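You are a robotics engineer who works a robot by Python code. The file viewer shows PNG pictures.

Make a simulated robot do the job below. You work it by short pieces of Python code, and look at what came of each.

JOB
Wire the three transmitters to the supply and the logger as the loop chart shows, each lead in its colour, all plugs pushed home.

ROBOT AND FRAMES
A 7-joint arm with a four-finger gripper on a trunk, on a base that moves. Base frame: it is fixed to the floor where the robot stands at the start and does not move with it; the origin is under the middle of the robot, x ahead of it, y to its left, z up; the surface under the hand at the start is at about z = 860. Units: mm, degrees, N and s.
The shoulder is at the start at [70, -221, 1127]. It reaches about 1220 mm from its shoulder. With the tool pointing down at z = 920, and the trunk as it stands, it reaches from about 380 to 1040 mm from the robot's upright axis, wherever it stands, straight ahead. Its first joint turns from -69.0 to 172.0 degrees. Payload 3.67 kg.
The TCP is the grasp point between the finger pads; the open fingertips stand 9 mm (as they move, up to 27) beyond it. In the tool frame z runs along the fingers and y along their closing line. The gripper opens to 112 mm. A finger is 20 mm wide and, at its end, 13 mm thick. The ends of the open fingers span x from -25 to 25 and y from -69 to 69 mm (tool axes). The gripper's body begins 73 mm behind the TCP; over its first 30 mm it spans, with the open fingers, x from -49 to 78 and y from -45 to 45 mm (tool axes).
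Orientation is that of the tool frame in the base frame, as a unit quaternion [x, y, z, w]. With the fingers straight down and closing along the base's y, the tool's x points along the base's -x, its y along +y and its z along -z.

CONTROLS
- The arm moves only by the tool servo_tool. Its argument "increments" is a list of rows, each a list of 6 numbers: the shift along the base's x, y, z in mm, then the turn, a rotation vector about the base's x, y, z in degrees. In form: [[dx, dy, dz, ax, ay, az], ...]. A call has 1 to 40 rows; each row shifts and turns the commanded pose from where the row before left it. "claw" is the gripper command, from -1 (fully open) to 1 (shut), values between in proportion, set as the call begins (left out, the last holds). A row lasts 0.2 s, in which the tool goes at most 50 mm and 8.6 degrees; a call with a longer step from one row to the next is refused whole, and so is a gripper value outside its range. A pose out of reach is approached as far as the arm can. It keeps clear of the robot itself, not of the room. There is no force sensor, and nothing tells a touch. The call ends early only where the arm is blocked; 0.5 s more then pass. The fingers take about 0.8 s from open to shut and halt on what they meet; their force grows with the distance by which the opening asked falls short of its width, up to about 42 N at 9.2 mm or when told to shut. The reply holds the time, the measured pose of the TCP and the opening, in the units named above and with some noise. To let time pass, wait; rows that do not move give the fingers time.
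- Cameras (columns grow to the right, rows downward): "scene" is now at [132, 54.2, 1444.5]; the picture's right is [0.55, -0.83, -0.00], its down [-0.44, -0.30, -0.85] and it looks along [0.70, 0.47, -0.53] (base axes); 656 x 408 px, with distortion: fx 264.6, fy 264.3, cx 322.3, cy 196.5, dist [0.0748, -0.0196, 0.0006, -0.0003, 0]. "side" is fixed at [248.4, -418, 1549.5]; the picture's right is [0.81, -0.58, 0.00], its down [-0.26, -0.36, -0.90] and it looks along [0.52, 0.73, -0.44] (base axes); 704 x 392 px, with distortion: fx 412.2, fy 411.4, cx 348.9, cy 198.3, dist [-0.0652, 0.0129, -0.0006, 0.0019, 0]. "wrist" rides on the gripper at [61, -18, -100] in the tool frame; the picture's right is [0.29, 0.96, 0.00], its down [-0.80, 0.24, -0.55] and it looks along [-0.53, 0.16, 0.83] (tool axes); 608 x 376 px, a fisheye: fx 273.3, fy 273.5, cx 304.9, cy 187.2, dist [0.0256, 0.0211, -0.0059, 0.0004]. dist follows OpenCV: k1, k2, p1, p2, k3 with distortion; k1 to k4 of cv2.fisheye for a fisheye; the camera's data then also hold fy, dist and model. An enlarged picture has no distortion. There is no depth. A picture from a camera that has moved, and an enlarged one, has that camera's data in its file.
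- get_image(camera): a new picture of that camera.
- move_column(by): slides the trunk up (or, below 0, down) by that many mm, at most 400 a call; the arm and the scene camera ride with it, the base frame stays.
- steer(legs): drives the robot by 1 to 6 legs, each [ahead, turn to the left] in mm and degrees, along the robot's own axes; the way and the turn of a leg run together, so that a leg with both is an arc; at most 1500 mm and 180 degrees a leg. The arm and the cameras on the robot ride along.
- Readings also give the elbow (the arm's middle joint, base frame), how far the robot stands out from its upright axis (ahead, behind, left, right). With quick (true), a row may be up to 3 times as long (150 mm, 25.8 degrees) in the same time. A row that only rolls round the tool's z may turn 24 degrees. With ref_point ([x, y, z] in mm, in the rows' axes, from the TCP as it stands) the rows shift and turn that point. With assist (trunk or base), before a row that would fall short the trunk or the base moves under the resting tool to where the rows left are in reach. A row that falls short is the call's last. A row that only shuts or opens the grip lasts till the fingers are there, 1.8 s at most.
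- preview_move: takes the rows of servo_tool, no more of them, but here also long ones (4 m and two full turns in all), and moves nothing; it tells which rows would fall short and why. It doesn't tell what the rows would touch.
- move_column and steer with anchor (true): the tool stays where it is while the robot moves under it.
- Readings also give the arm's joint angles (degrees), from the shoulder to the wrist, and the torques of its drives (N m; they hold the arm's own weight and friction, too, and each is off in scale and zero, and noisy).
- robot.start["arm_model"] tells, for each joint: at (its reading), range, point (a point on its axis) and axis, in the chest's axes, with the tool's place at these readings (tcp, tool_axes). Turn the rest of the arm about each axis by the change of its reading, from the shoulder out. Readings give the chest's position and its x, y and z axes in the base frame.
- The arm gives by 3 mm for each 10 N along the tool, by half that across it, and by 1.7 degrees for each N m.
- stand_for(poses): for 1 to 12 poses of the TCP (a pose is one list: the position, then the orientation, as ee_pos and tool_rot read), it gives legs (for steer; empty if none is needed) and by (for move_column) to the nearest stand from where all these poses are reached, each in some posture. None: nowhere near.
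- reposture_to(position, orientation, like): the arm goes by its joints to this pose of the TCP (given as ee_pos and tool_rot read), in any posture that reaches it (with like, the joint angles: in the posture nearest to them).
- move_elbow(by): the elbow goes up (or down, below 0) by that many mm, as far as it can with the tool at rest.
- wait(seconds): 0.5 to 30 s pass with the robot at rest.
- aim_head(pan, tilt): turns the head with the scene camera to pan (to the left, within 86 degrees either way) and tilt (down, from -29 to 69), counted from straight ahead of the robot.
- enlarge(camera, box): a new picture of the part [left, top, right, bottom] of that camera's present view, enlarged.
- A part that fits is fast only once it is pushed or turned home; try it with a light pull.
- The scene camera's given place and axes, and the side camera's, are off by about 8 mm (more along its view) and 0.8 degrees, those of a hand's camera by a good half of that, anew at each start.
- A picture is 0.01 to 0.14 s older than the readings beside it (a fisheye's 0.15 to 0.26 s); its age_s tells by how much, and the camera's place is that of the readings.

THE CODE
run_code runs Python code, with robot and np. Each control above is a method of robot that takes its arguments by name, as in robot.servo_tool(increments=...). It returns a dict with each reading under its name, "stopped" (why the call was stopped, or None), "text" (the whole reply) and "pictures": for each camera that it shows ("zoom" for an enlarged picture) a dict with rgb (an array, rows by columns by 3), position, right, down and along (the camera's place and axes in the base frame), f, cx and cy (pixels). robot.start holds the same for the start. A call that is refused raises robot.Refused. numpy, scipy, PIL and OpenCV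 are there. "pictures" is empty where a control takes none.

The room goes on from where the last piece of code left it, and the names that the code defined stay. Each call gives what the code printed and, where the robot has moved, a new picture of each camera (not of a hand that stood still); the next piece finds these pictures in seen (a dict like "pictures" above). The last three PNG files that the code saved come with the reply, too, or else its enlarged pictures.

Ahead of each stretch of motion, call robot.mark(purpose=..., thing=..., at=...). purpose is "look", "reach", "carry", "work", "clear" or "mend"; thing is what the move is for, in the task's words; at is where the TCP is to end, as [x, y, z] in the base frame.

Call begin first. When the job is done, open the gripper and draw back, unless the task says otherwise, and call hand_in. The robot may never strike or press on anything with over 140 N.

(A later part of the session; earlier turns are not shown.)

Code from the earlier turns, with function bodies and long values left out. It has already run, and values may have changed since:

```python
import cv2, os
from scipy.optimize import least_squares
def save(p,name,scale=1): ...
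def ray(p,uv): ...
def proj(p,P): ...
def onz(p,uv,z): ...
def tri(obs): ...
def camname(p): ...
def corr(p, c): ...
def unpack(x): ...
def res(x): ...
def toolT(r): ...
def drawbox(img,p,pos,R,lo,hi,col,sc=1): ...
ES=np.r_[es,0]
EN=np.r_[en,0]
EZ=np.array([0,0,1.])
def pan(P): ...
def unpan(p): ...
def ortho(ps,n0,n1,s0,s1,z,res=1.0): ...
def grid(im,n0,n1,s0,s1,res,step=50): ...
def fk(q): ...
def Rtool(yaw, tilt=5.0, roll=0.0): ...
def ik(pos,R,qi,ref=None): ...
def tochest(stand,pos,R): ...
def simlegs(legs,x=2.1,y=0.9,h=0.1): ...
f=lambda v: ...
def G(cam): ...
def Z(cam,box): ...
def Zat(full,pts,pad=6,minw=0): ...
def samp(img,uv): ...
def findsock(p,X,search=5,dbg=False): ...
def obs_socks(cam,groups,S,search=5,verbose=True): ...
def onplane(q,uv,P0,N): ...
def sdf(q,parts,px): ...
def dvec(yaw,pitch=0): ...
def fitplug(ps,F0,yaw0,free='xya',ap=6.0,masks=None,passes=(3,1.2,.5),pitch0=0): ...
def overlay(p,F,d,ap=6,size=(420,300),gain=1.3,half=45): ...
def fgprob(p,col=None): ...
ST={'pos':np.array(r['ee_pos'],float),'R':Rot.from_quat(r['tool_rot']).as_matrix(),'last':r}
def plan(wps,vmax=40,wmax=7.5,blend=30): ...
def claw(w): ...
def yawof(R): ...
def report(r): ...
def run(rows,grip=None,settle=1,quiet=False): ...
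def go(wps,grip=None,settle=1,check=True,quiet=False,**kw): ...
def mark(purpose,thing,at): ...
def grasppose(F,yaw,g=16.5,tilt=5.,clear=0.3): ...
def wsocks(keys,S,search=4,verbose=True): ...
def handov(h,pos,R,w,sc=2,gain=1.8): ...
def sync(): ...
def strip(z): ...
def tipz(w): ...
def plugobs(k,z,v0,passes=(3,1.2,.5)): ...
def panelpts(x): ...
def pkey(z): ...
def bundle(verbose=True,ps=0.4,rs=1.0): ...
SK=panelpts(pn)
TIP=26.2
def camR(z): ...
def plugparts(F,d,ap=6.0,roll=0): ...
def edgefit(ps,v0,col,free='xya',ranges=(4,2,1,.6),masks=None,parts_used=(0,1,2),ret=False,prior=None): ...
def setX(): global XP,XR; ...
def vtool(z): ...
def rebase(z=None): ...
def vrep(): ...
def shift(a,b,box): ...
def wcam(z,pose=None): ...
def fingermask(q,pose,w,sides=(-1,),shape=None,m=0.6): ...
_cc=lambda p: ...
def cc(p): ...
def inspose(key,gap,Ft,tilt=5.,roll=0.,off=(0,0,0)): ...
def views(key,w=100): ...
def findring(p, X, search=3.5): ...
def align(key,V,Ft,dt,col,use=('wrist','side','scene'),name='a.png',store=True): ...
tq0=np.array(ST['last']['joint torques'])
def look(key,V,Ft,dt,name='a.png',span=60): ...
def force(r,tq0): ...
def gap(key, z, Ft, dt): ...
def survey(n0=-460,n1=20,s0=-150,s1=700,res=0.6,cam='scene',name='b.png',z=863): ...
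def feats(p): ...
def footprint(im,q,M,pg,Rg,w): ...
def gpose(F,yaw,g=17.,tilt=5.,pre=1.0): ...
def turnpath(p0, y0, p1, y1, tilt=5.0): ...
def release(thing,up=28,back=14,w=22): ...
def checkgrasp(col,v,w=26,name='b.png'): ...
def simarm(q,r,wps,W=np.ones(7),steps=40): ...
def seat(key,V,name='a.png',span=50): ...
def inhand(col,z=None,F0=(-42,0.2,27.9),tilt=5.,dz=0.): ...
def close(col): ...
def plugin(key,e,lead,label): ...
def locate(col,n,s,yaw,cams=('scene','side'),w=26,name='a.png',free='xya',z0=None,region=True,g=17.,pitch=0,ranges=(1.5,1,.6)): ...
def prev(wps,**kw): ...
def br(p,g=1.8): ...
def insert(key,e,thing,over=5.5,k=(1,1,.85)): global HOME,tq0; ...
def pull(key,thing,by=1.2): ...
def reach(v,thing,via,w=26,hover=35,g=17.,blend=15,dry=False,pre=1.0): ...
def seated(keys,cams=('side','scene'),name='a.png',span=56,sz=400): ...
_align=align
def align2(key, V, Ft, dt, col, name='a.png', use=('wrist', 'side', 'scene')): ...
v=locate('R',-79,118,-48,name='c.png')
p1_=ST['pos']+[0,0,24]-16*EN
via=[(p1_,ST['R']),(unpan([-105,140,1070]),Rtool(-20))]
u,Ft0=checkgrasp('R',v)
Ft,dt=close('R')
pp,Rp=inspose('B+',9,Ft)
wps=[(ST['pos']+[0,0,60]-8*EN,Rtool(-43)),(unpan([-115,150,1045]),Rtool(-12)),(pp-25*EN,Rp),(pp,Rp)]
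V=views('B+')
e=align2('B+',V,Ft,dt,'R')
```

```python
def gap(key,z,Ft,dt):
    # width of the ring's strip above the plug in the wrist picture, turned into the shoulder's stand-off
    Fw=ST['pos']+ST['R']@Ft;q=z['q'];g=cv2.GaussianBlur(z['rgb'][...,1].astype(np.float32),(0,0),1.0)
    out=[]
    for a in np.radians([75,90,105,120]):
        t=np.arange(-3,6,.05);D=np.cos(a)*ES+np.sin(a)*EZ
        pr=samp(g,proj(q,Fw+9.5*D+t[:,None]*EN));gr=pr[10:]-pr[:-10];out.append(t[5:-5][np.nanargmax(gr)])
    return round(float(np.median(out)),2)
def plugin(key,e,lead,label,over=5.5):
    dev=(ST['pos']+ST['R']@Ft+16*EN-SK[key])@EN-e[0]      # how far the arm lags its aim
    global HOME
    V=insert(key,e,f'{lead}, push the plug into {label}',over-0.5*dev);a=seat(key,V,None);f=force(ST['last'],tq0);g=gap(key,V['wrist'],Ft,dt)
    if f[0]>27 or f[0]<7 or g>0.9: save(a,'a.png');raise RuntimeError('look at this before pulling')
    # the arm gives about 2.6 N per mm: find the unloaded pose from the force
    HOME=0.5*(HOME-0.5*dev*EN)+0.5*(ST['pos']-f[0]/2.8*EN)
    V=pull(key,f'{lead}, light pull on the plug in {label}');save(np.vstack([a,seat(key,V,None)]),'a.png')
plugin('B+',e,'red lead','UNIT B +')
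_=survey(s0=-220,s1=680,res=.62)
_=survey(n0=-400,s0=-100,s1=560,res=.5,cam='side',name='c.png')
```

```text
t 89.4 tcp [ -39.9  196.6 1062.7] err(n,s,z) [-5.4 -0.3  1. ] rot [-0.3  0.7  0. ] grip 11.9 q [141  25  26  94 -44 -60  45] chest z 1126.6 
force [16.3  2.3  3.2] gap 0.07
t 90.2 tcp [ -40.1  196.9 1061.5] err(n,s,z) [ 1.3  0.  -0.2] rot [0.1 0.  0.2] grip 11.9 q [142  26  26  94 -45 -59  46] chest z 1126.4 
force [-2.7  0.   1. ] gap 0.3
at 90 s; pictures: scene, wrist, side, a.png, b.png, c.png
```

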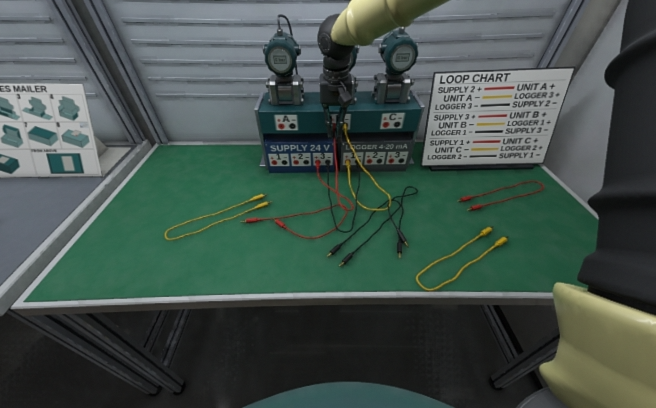

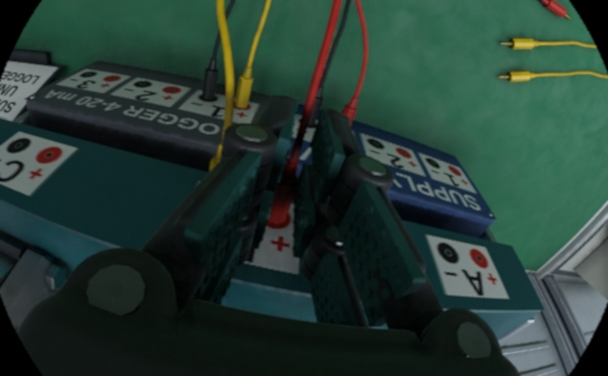

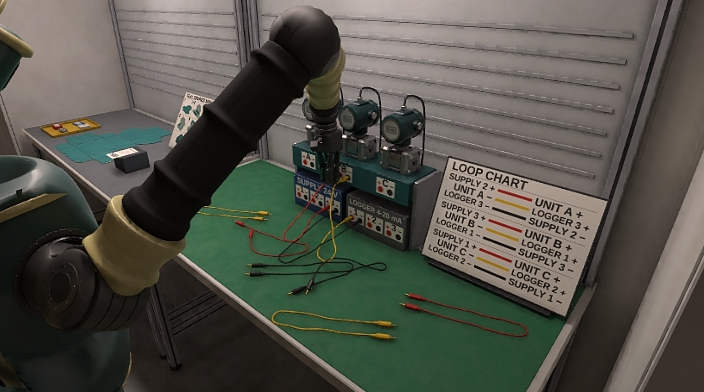

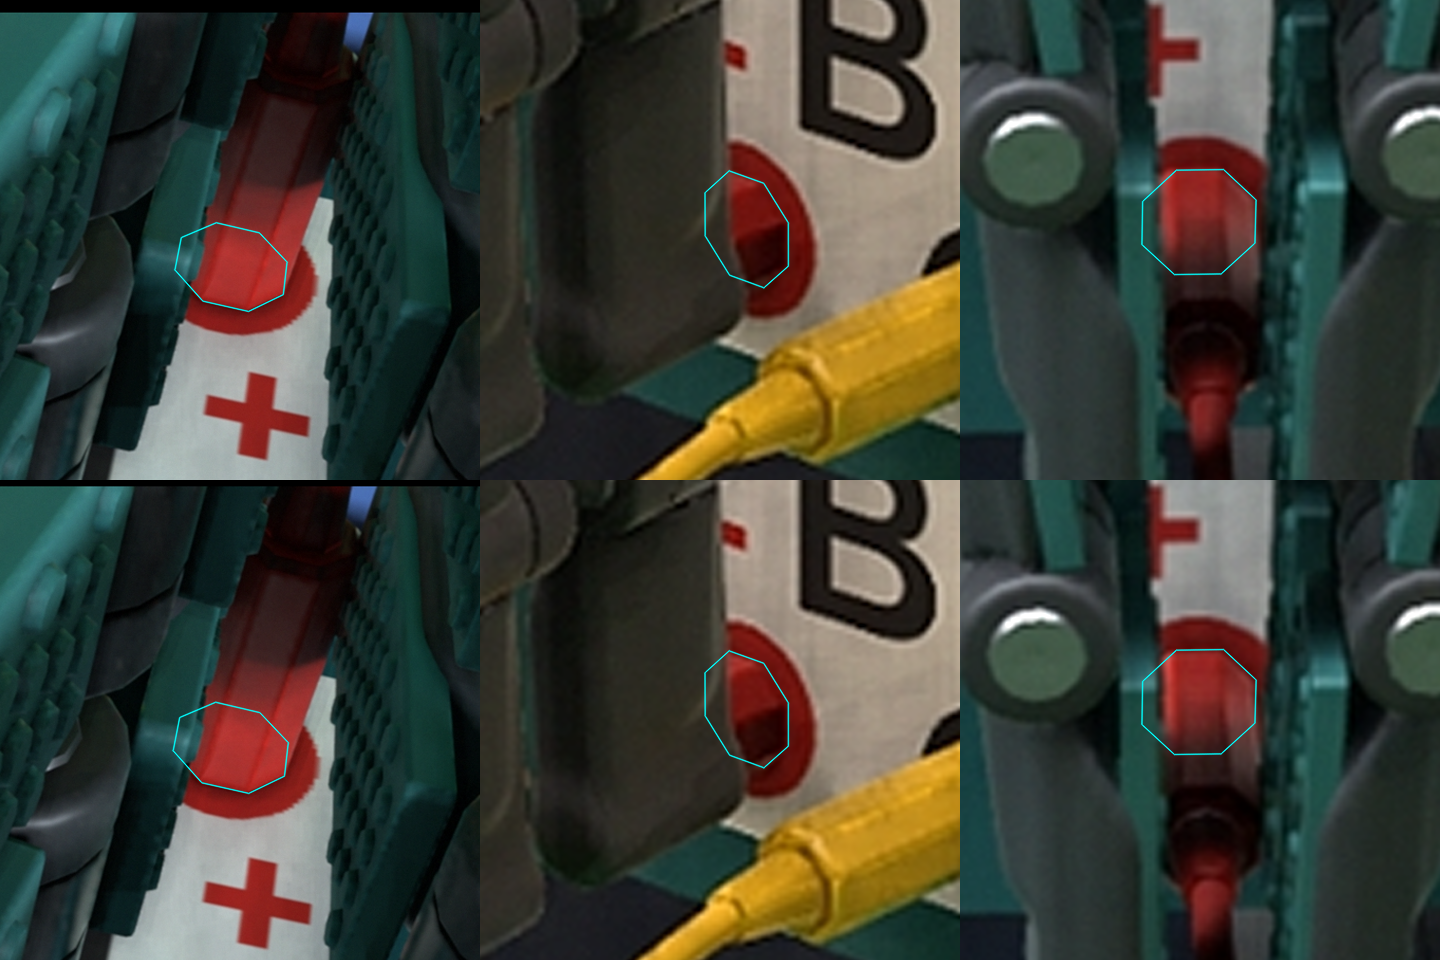

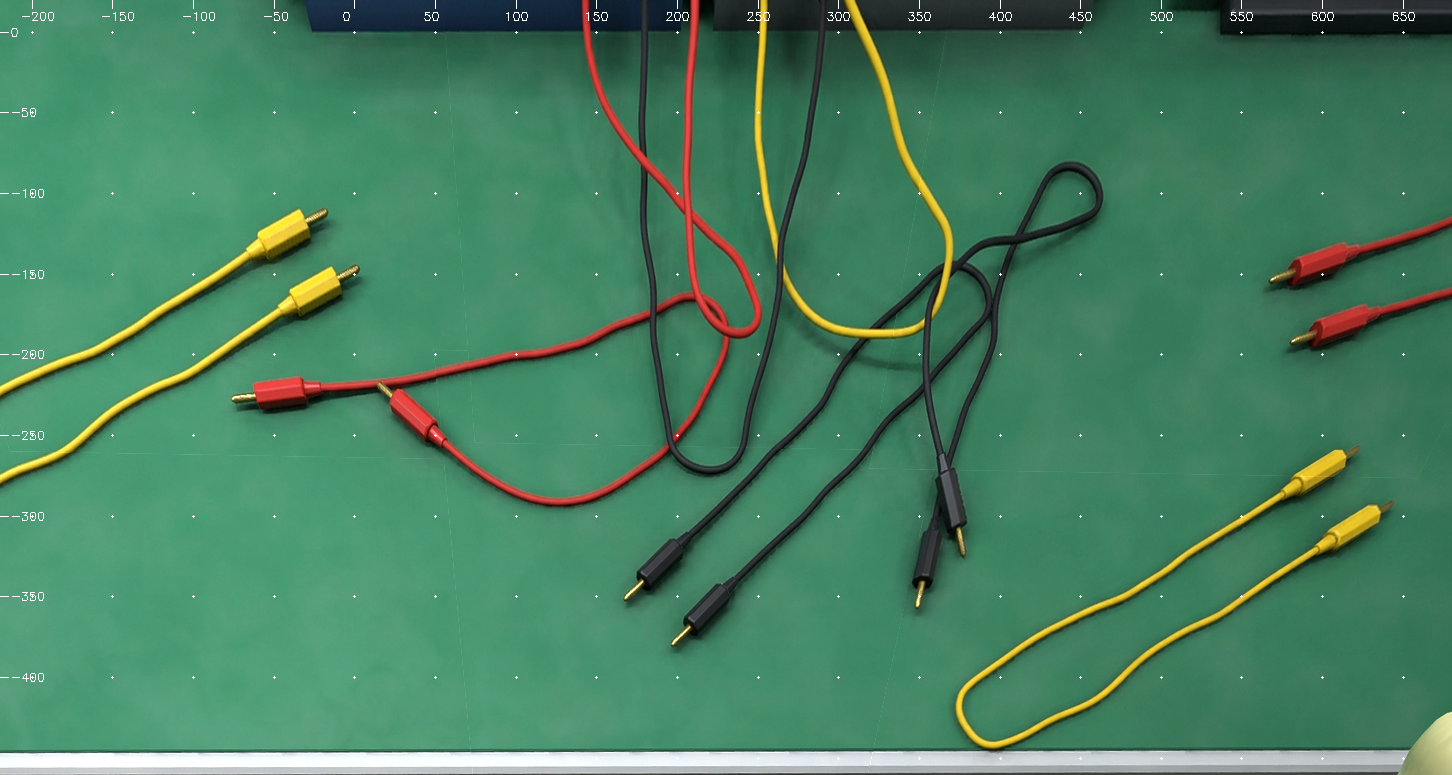

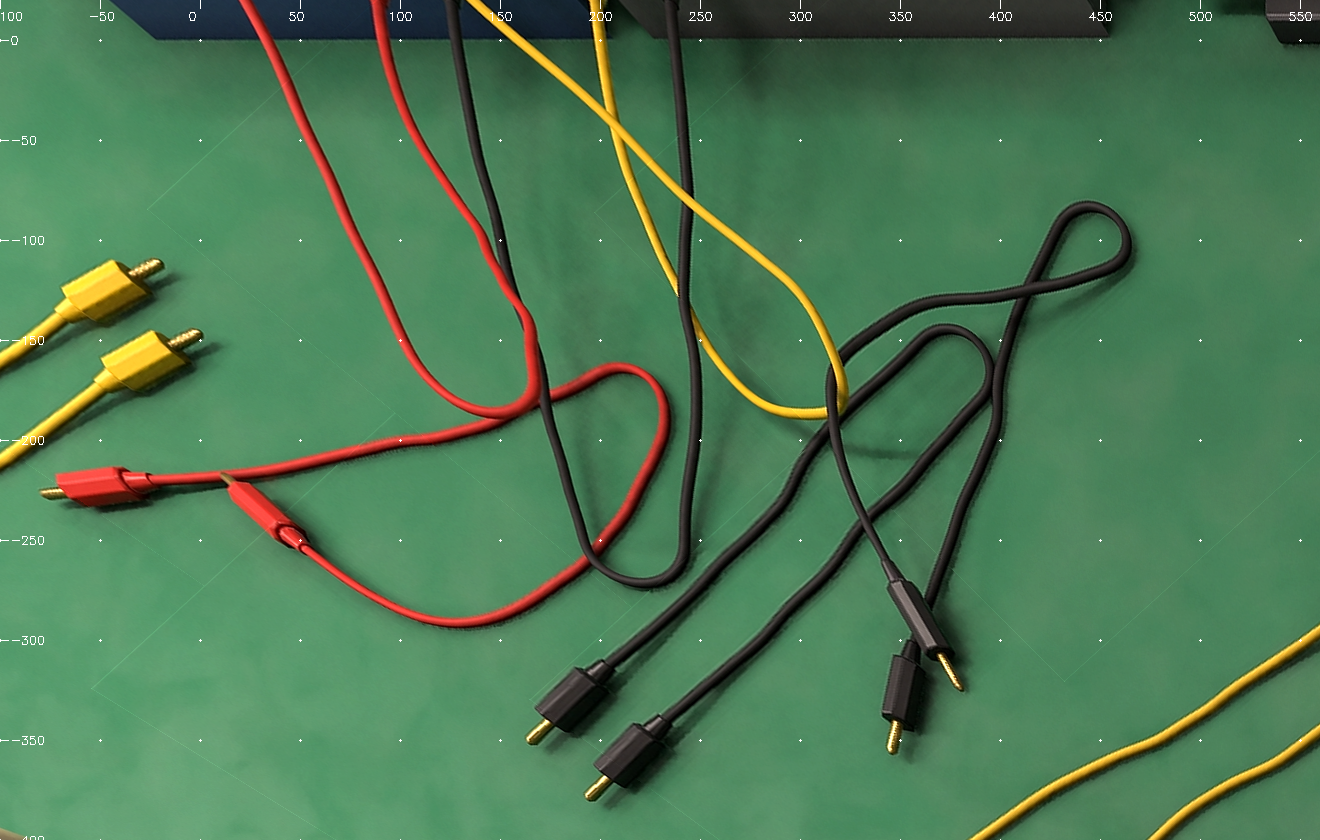

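```python
Fc=unpan([-305,368,870])
zs_=[Zat(G(c),[Fc+70*EN,Fc-65*EN,Fc+40*ES,Fc-40*ES,Fc+30*EZ],3,105) for c in('scene','side')]
save(br(zs_[0],1.6),'a.png',2);save(br(zs_[1],1.6),'b.png',2)
```

```text
at 90 s; pictures: a.png, b.png
```

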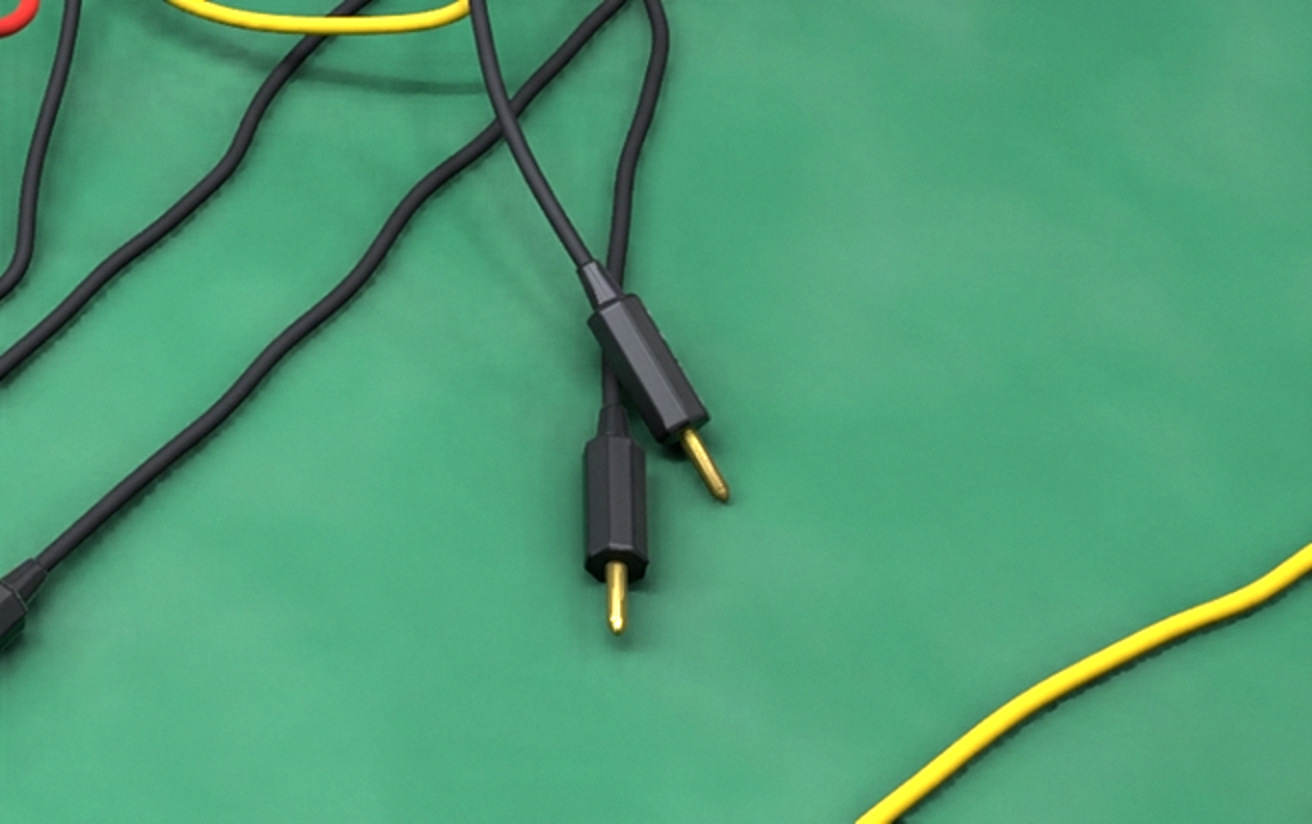

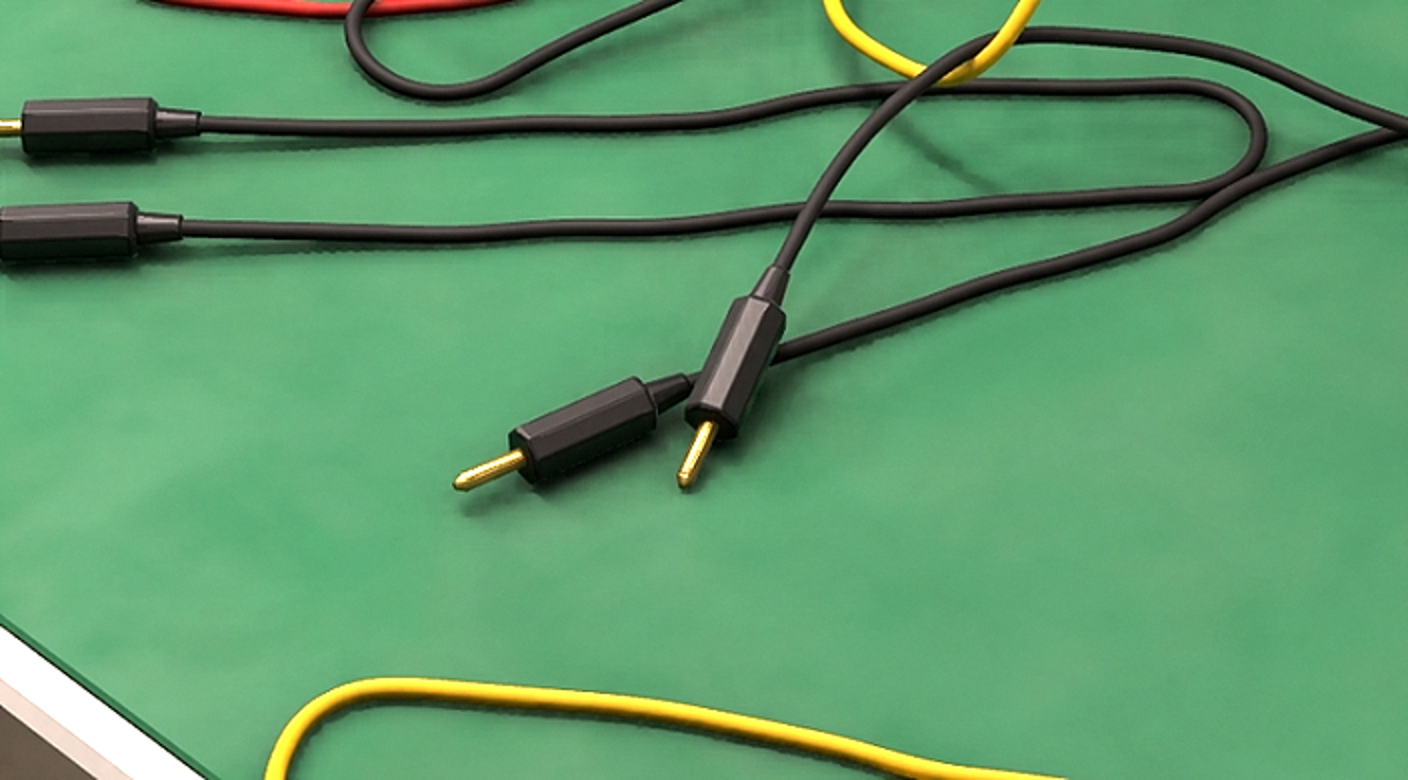

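```python
def tri2(a,b,zs,sc=2): 
    P,e=tri([(cc(zs[0]),(np.array(a)+.5)/sc-.5),(cc(zs[1]),(np.array(b)+.5)/sc-.5)]);return P,e
def fromends(T,B):
    d=(T-B)/np.linalg.norm(T-B);return np.r_[(T+B)/2+12*d,np.degrees(np.arctan2(-d@ES,d@EN))%360,np.degrees(np.arcsin(d[2])),5.9,0]
out={}
for nm,t,b in[('b',((725,500),(682,490)),((589,264),(780,269))),('a',((617,634),(453,487)),((613,410),(690,385)))]:
    T,e1=tri2(*t,zs_);B,e2=tri2(*b,zs_);v0=fromends(T,B);print(nm,pan(T),pan(B),e1,e2,np.linalg.norm(T-B),v0[3:5])
    w,e,n,_=edgefit(zs_,v0,'K','xyzap',ranges=(1.2,.8,.5),ret=True);print(pan(w[:3]),w[3:],e);out[nm]=(v0,w)
print('hook',pan(tri2((474,8),(950,72),zs_)[0]))
ims=[overlay(p,out[k][1][:3],dvec(*out[k][1][3:5]),5.9,(450,450),1.5,40) for k in 'ba' for p in zs_];save(np.hstack(ims),'a.png')
```

```text
b [-323.   378.7  859.9] [-274.2  358.1  878.4] [0.3, 0.3] [0.2, 0.2] 56.107618171701525 [202.9 -19.2]
[-308.2  372.   865.7] [203.3 -17.    5.9   0. ] 0.1559929346254165
a [-358.6  347.6  865.1] [-302.7  359.4  864.6] [0.1, 0.1] [0.0, 0.0] 57.17990899336056 [168.1   0.4]
[-341.3  351.1  865.2] [167.7   0.3   5.9   0. ] 0.159352182938416
hook [-207.6  344.9  889.1]
at 90 s; pictures: a.png
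```

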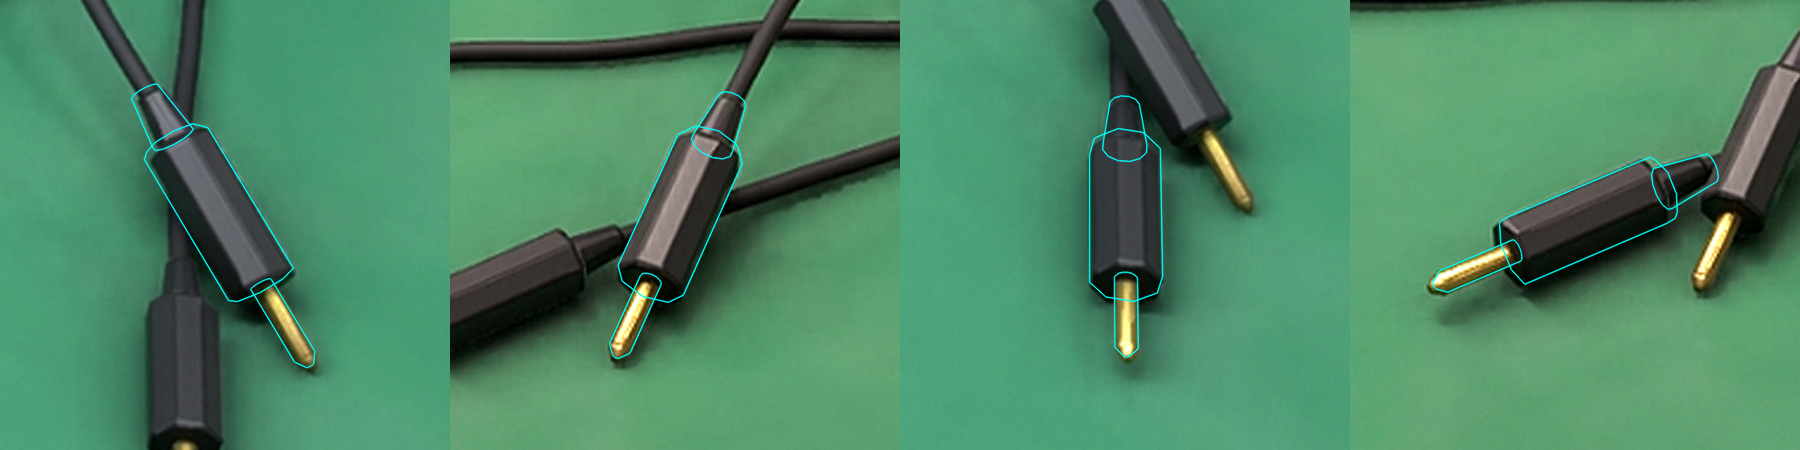

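```python
vb=np.r_[unpan([-308.7,372.2,865.4]),203.1,-18,5.9,0]
def gpose_p(v,yaw,tilt,under=3.3,g=17.):
    d=dvec(v[3],v[4]);R=Rtool(yaw,tilt);M=v[:3]-(g+6)*d     # middle of the gripped part
    E=v[:3]-g*d;p=M-R@[-25+6*np.cos(np.radians(v[4])),0,TIP];p[2]=E[2]-under-(R@[-25,0,TIP])[2]+1.9
    return p,R
p1_=ST['pos']+[0,0,24]-16*EN
for yaw in(203,195,185):
    pg,Rg=gpose_p(vb,yaw,0)
    wps=[(p1_,ST['R']),(p1_-70*EN+[0,0,5],Rtool(12))]+turnpath(p1_-70*EN+[0,0,5],12,pg+[0,0,90],yaw,2)+[(pg+[0,0,30],Rg),(pg,Rg)]
    print(yaw,pan(pg),prev(wps,blend=20));[print('   ',o) for o in simarm(ST['last']['joint angles'],ST['last'],wps)[-4:]]
```

```text
203 [-270.8  356.1  895.5] (32, 'every row is in reach')
    (array([143.,  56.,  40., 121., -66., -74., -75.]), array([-445.,  717., 1355.]))
    (array([ 142.,   67.,   41.,  129.,  -74.,  -81., -136.]), array([-478.,  777., 1286.]))
    (array([ 138.,   68.,   38.,  131.,  -82.,  -75., -134.]), array([-469.,  778., 1267.]))
    (array([ 135.,   67.,   37.,  131.,  -84.,  -72., -133.]), array([-461.,  774., 1261.]))
195 [-269.9  358.6  895.5] (31, 'every row is in reach')
    (array([144.,  56.,  39., 121., -66., -74., -70.]), array([-448.,  717., 1358.]))
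    (array([ 143.,   67.,   40.,  129.,  -74.,  -80., -128.]), array([-481.,  778., 1288.]))
    (array([ 139.,   68.,   37.,  130.,  -81.,  -75., -126.]), array([-471.,  778., 1270.]))
    (array([ 136.,   67.,   36.,  130.,  -84.,  -72., -125.]), array([-463.,  775., 1264.]))
185 [-269.4  361.9  895.5] (30, 'every row is in reach')
    (array([146.,  50.,  36., 118., -62., -70., -37.]), array([-440.,  679., 1399.]))
    (array([ 145.,   67.,   38.,  129.,  -74.,  -80., -119.]), array([-485.,  780., 1290.]))
    (array([ 140.,   68.,   35.,  130.,  -81.,  -74., -117.]), array([-474.,  779., 1274.]))
    (array([ 137.,   67.,   34.,  130.,  -84.,  -71., -116.]), array([-465.,  775., 1268.]))
at 90 s; pictures: scene, wrist, side
```

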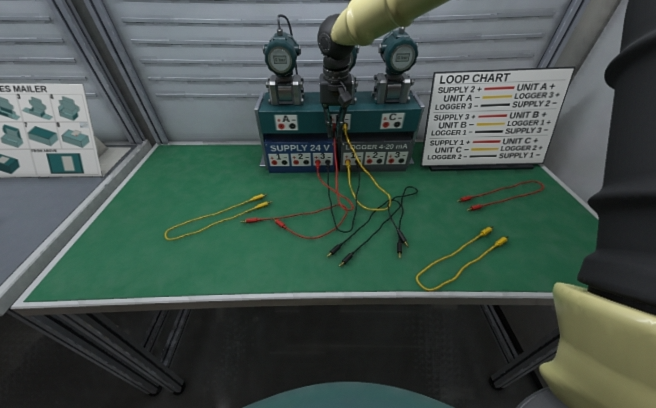

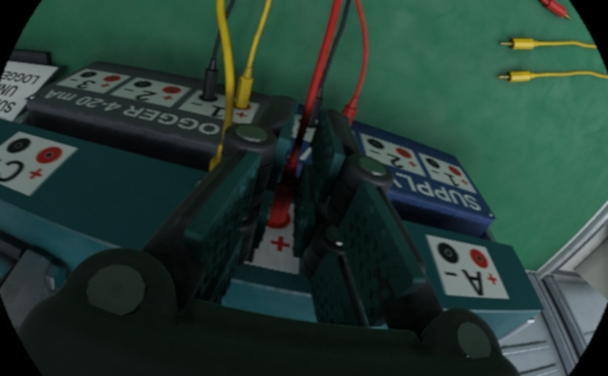

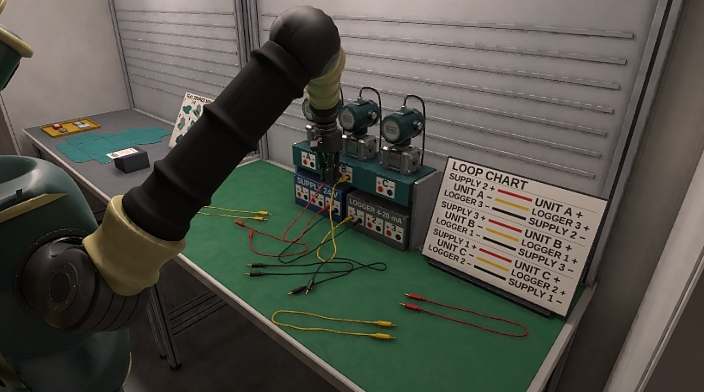

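```python
pg,Rg=gpose_p(vb,203.1,0)
release('red lead, plug in UNIT B +',w=21)
mark('reach','second black lead, first plug (for SUPPLY 2 -)',pg)
q1=p1_-70*EN+[0,0,5]
mid=unpan([-240,290,1060])
wps=[(p1_,ST['R']),(q1,Rtool(12)),(mid,Rtool(100,2)),(pg+[0,0,95],Rtool(185,0)),(pg+[0,0,40],Rg),(pg,Rg)]
rows=plan(wps,blend=20);r=run(rows,grip=24,settle=2)
z=Z('wrist',[235,130,345,250]);z['q']=wcam(z)
zs_=[Zat(G(c),[Fc+70*EN,Fc-65*EN,Fc+40*ES,Fc-40*ES,Fc+30*EZ],3,105) for c in('scene','side')]
save(np.hstack([overlay(p,vb[:3],dvec(*vb[3:5]),5.9,(600,600),1.6,40) for p in [z]+zs_]),'a.png')
```

```text
t 98.3 tcp [-271.7  355.   895.9] err(n,s,z) [-0.8 -1.1  0.4] rot [-0.   0.1 -0. ] grip 23.5 q [ 136   66   35  131  -84  -71 -133] chest z 1126.1
at 98 s; pictures: scene, wrist, side, a.png
```

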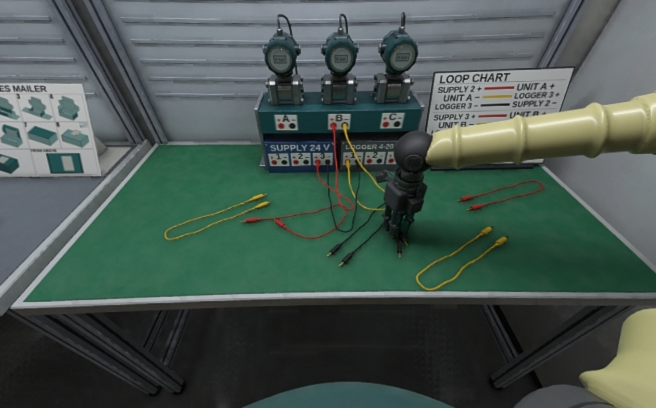

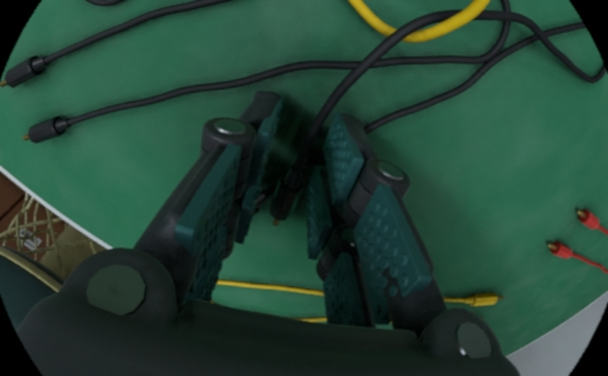

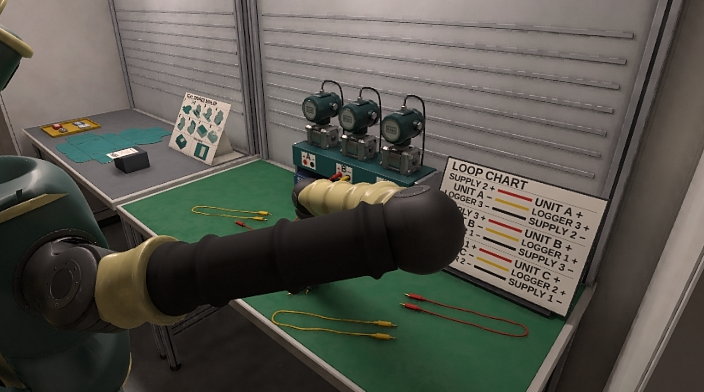

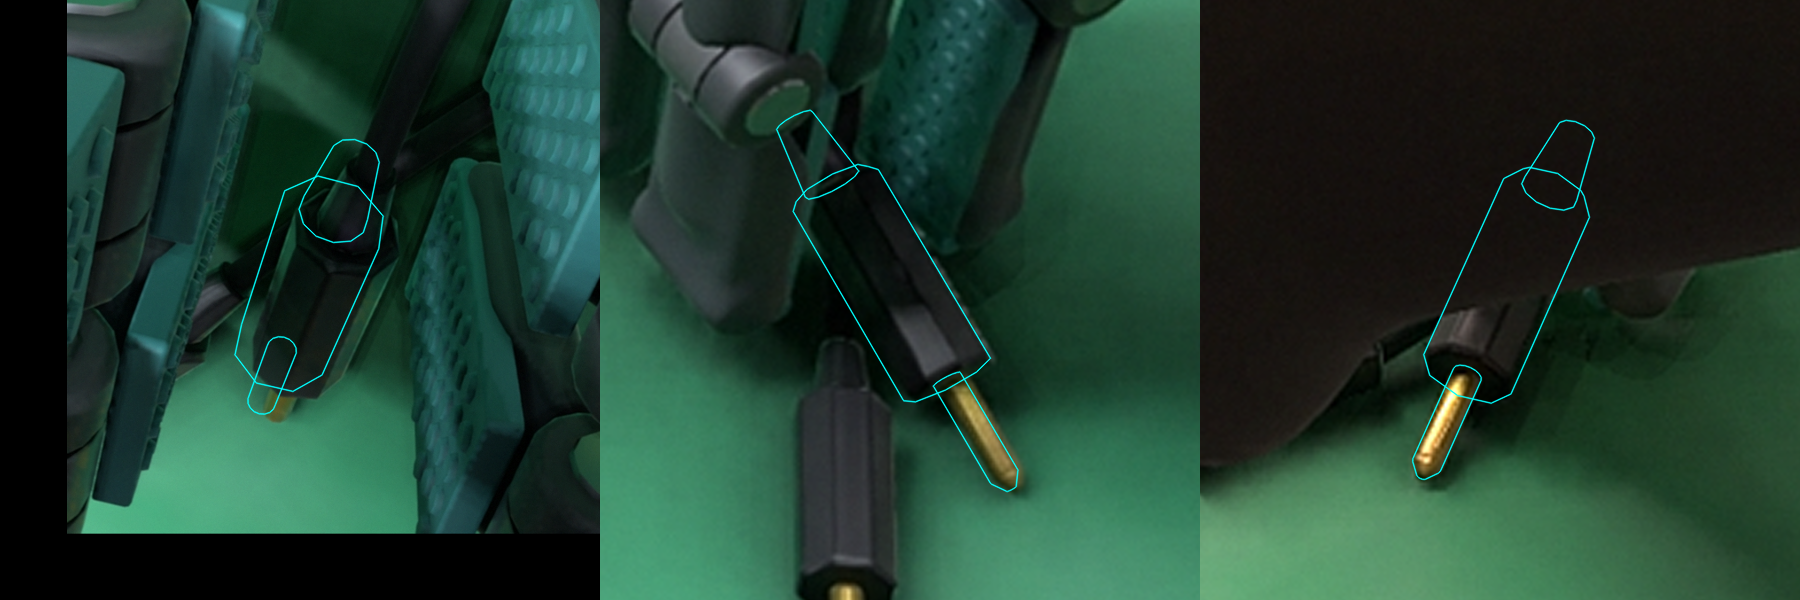

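```python
r=run([np.r_[1.5*ST['R'][:,1],0,0,0],[0]*6],grip=2.5,settle=0);r=run([[0]*6],grip=2.5,settle=0) if r['grip_width']>13 else r
z=Z('wrist',[240,150,340,255]);z['q']=wcam(z)
zs_=[Zat(G(c),[Fc+70*EN,Fc-65*EN,Fc+40*ES,Fc-40*ES,Fc+30*EZ],3,105) for c in('scene','side')]
pose=(ST['pos'],ST['R'])
ms=[fingermask(z['q'],pose,11.9,(-1,))]+[fingermask(cc(p),pose,11.9,(-1,1)) for p in zs_]
w,e_,n,_=edgefit(zs_[:1],vb,'K','xyap',masks=ms[1:2],parts_used=(0,2),ranges=(2,1,.6),ret=True);print(pan(w[:3]),w[3:],e_,n)
save(np.hstack([overlay(p,w[:3],dvec(*w[3:5]),5.9,(600,600),2.0,30) for p in [z]+zs_]),'a.png')
save(br(z,2.5),'b.png',1.5)
```

```text
t 99.8 tcp [-270.6  357.2  894.4] err(n,s,z) [-0.3 -0.2 -1.1] rot [-0.2  0.2 -0. ] grip 12.3 q [ 137   66   35  130  -84  -71 -133] chest z 1126.1 
[-307.7  372.4  865.4] [210.1 -28.1   5.9   0. ] 0.1702311120400836 123
at 100 s; pictures: scene, wrist, side, a.png, b.png
```

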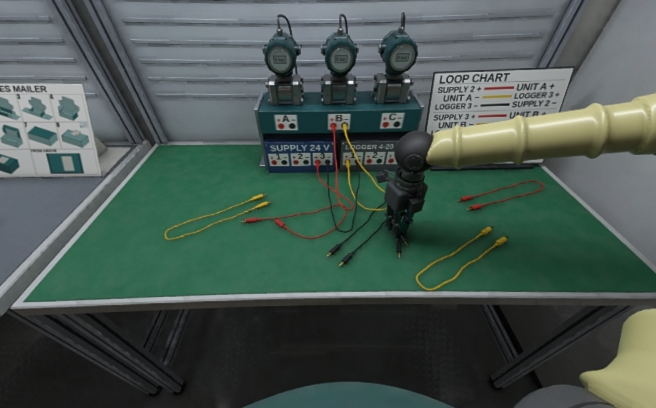

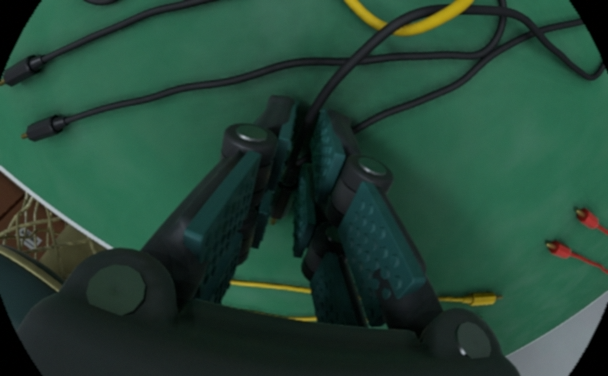

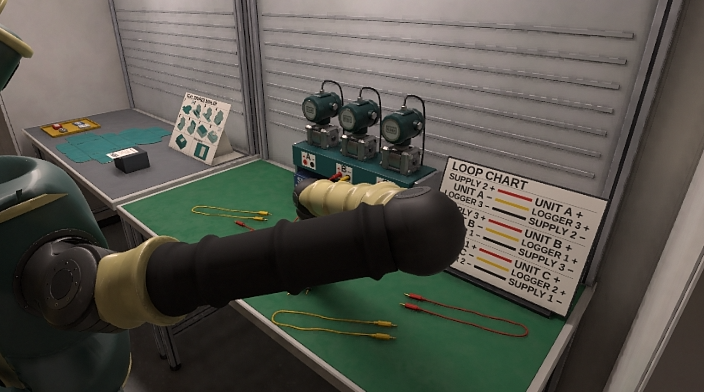

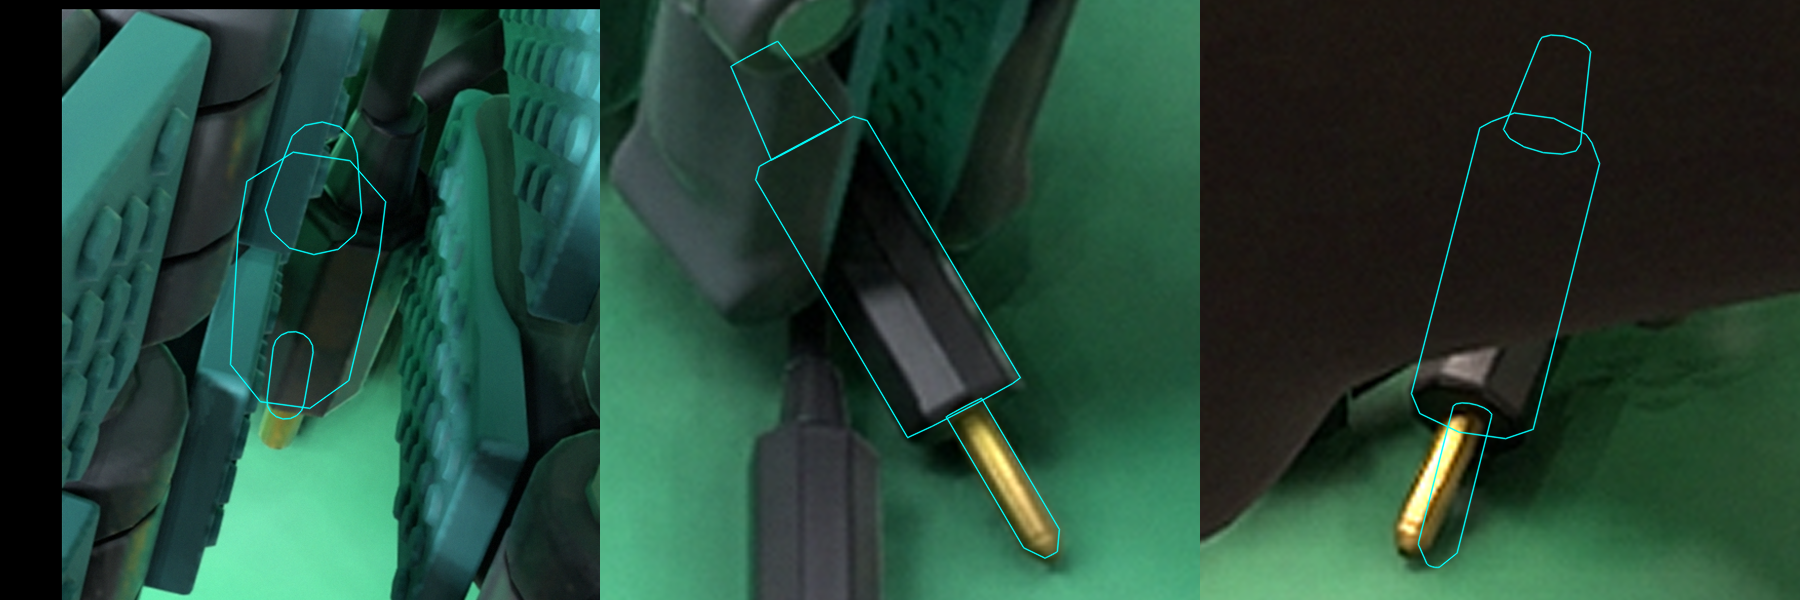

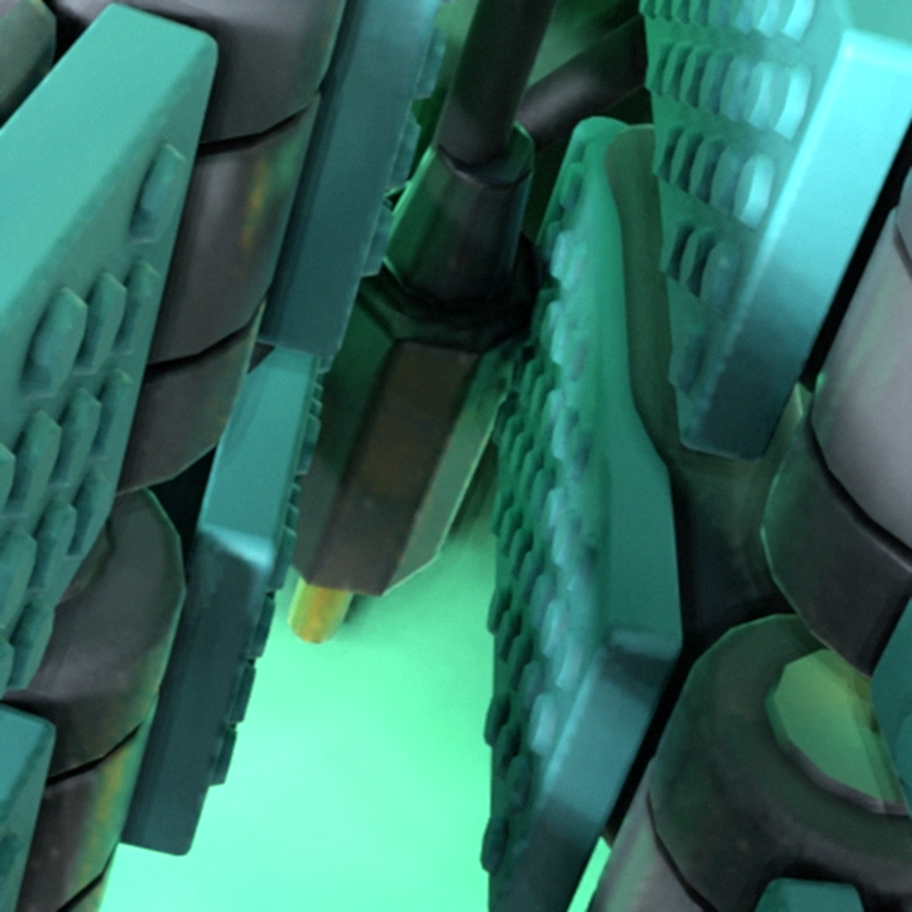

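```python
def fitpts(z,pts,v0,sc=1.5,sz=0.7):
    q=cc(z);hw=5.9*np.tan(np.pi/8)
    def model(w):
        d=dvec(w[3],w[4]);l=np.cross(EZ,d);l/=np.linalg.norm(l);u=np.cross(d,l);F=w[:3]
        return {'fr':F+5.9*u-hw*l,'fl':F+5.9*u+hw*l,'rr':F-29*d+5.9*u-hw*l,'rl':F-29*d+5.9*u+hw*l,'tail':F-40*d}
    def fun(w):
        m=model(w);return np.r_[np.concatenate([(proj(q,m[k])-((np.array(uv)+.5)/sc-.5))/(2 if k!='tail' else 4) for k,uv in pts.items()]),(w[2]-v0[2])/sz]
    s=least_squares(fun,v0[:5]);print('pts fit',pan(s.x[:3]),s.x[3:],s.fun);return s.x
w=fitpts(z,{'fr':(308,580),'fl':(382,595),'rr':(400,338),'rl':(472,352),'tail':(484,150)},vb)
Ft=(w[:3]-ST['pos'])@ST['R'];dt=dvec(w[3],w[4])@ST['R'];print(Ft,dt*100)
save(np.hstack([overlay(p,w[:3],dvec(*w[3:5]),5.9,(600,600),2.0,30) for p in [z]+zs_]),'a.png')
```

```text
pts fit [-308.1  374.5  865.1] [204.1 -18.6] [ 0.7  0.1 -0.4  0.1 -2.1 -0.8  1.4  0.9  1.  -0.2 -0.4]
[-41.5   0.8  30.3] [-94.7   1.7  31.9]
at 100 s; pictures: a.png
```

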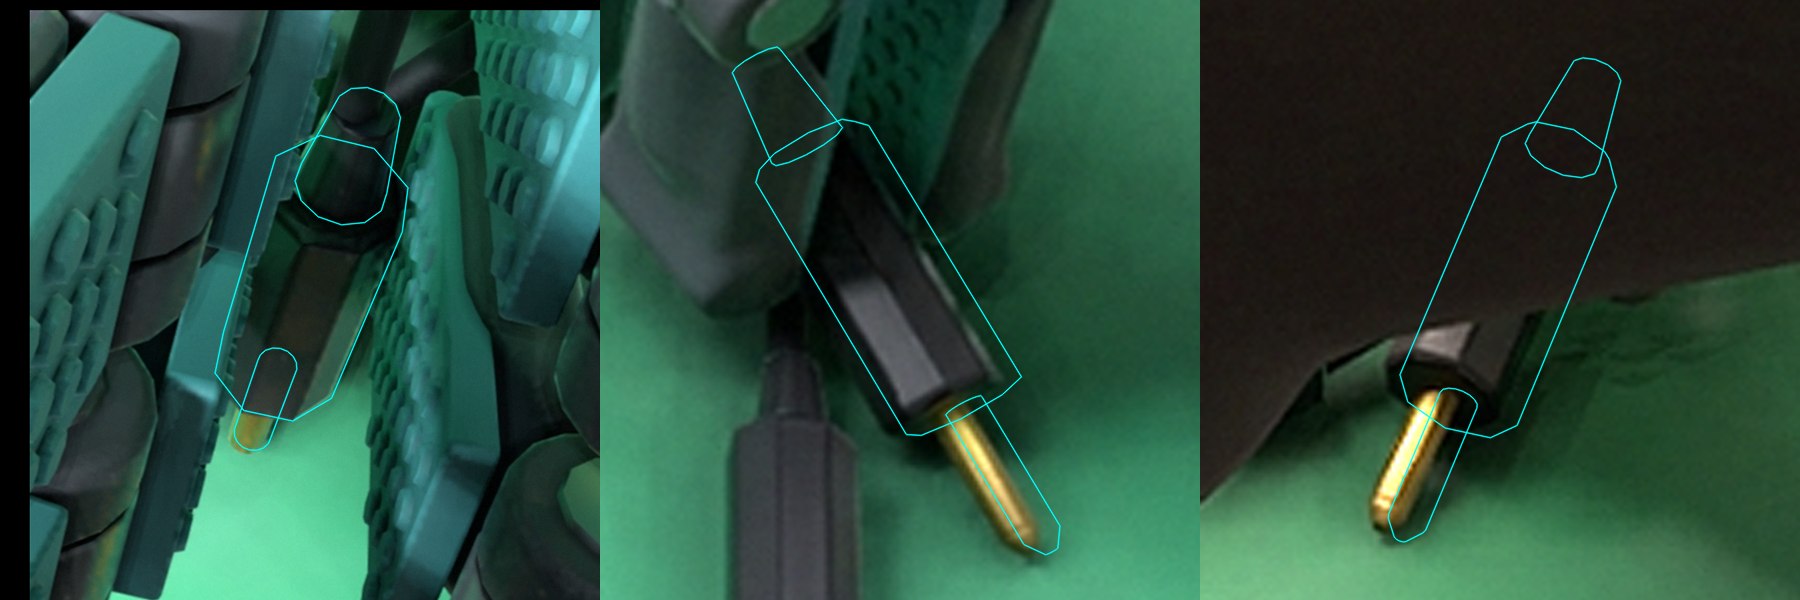

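```python
TL=18.3;Ft=np.array([-41.5,0.4,30.3]);dt=np.array([-np.cos(np.radians(TL)),0.008,np.sin(np.radians(TL))])
pp,Rp=inspose('S2-',9,Ft,tilt=TL)
mark('carry','second black lead, plug to SUPPLY 2 -',pp)
wps=[(ST['pos']+[0,0,40]-8*EN,Rtool(196,2)),(unpan([-330,290,975]),Rtool(140,8)),(unpan([-310,180,985]),Rtool(70,14))]
print(prev(wps,vmax=32,blend=22))
r=go(wps,settle=1,vmax=32,blend=22)
_=survey(s0=-120,s1=600,res=.55)
_=survey(n0=-400,s0=-100,s1=560,res=.5,cam='side',name='c.png')
```

```text
(20, 'every row is in reach')
t 104.5 tcp [-309.9  177.9  984.2] err(n,s,z) [ 0.1 -2.1 -0.8] rot [ 0.1 -0.3  0.3] grip 12.3 q [146  44  34 135 -71 -45  12] chest z 1127.3
at 105 s; pictures: scene, wrist, side, b.png, c.png
```

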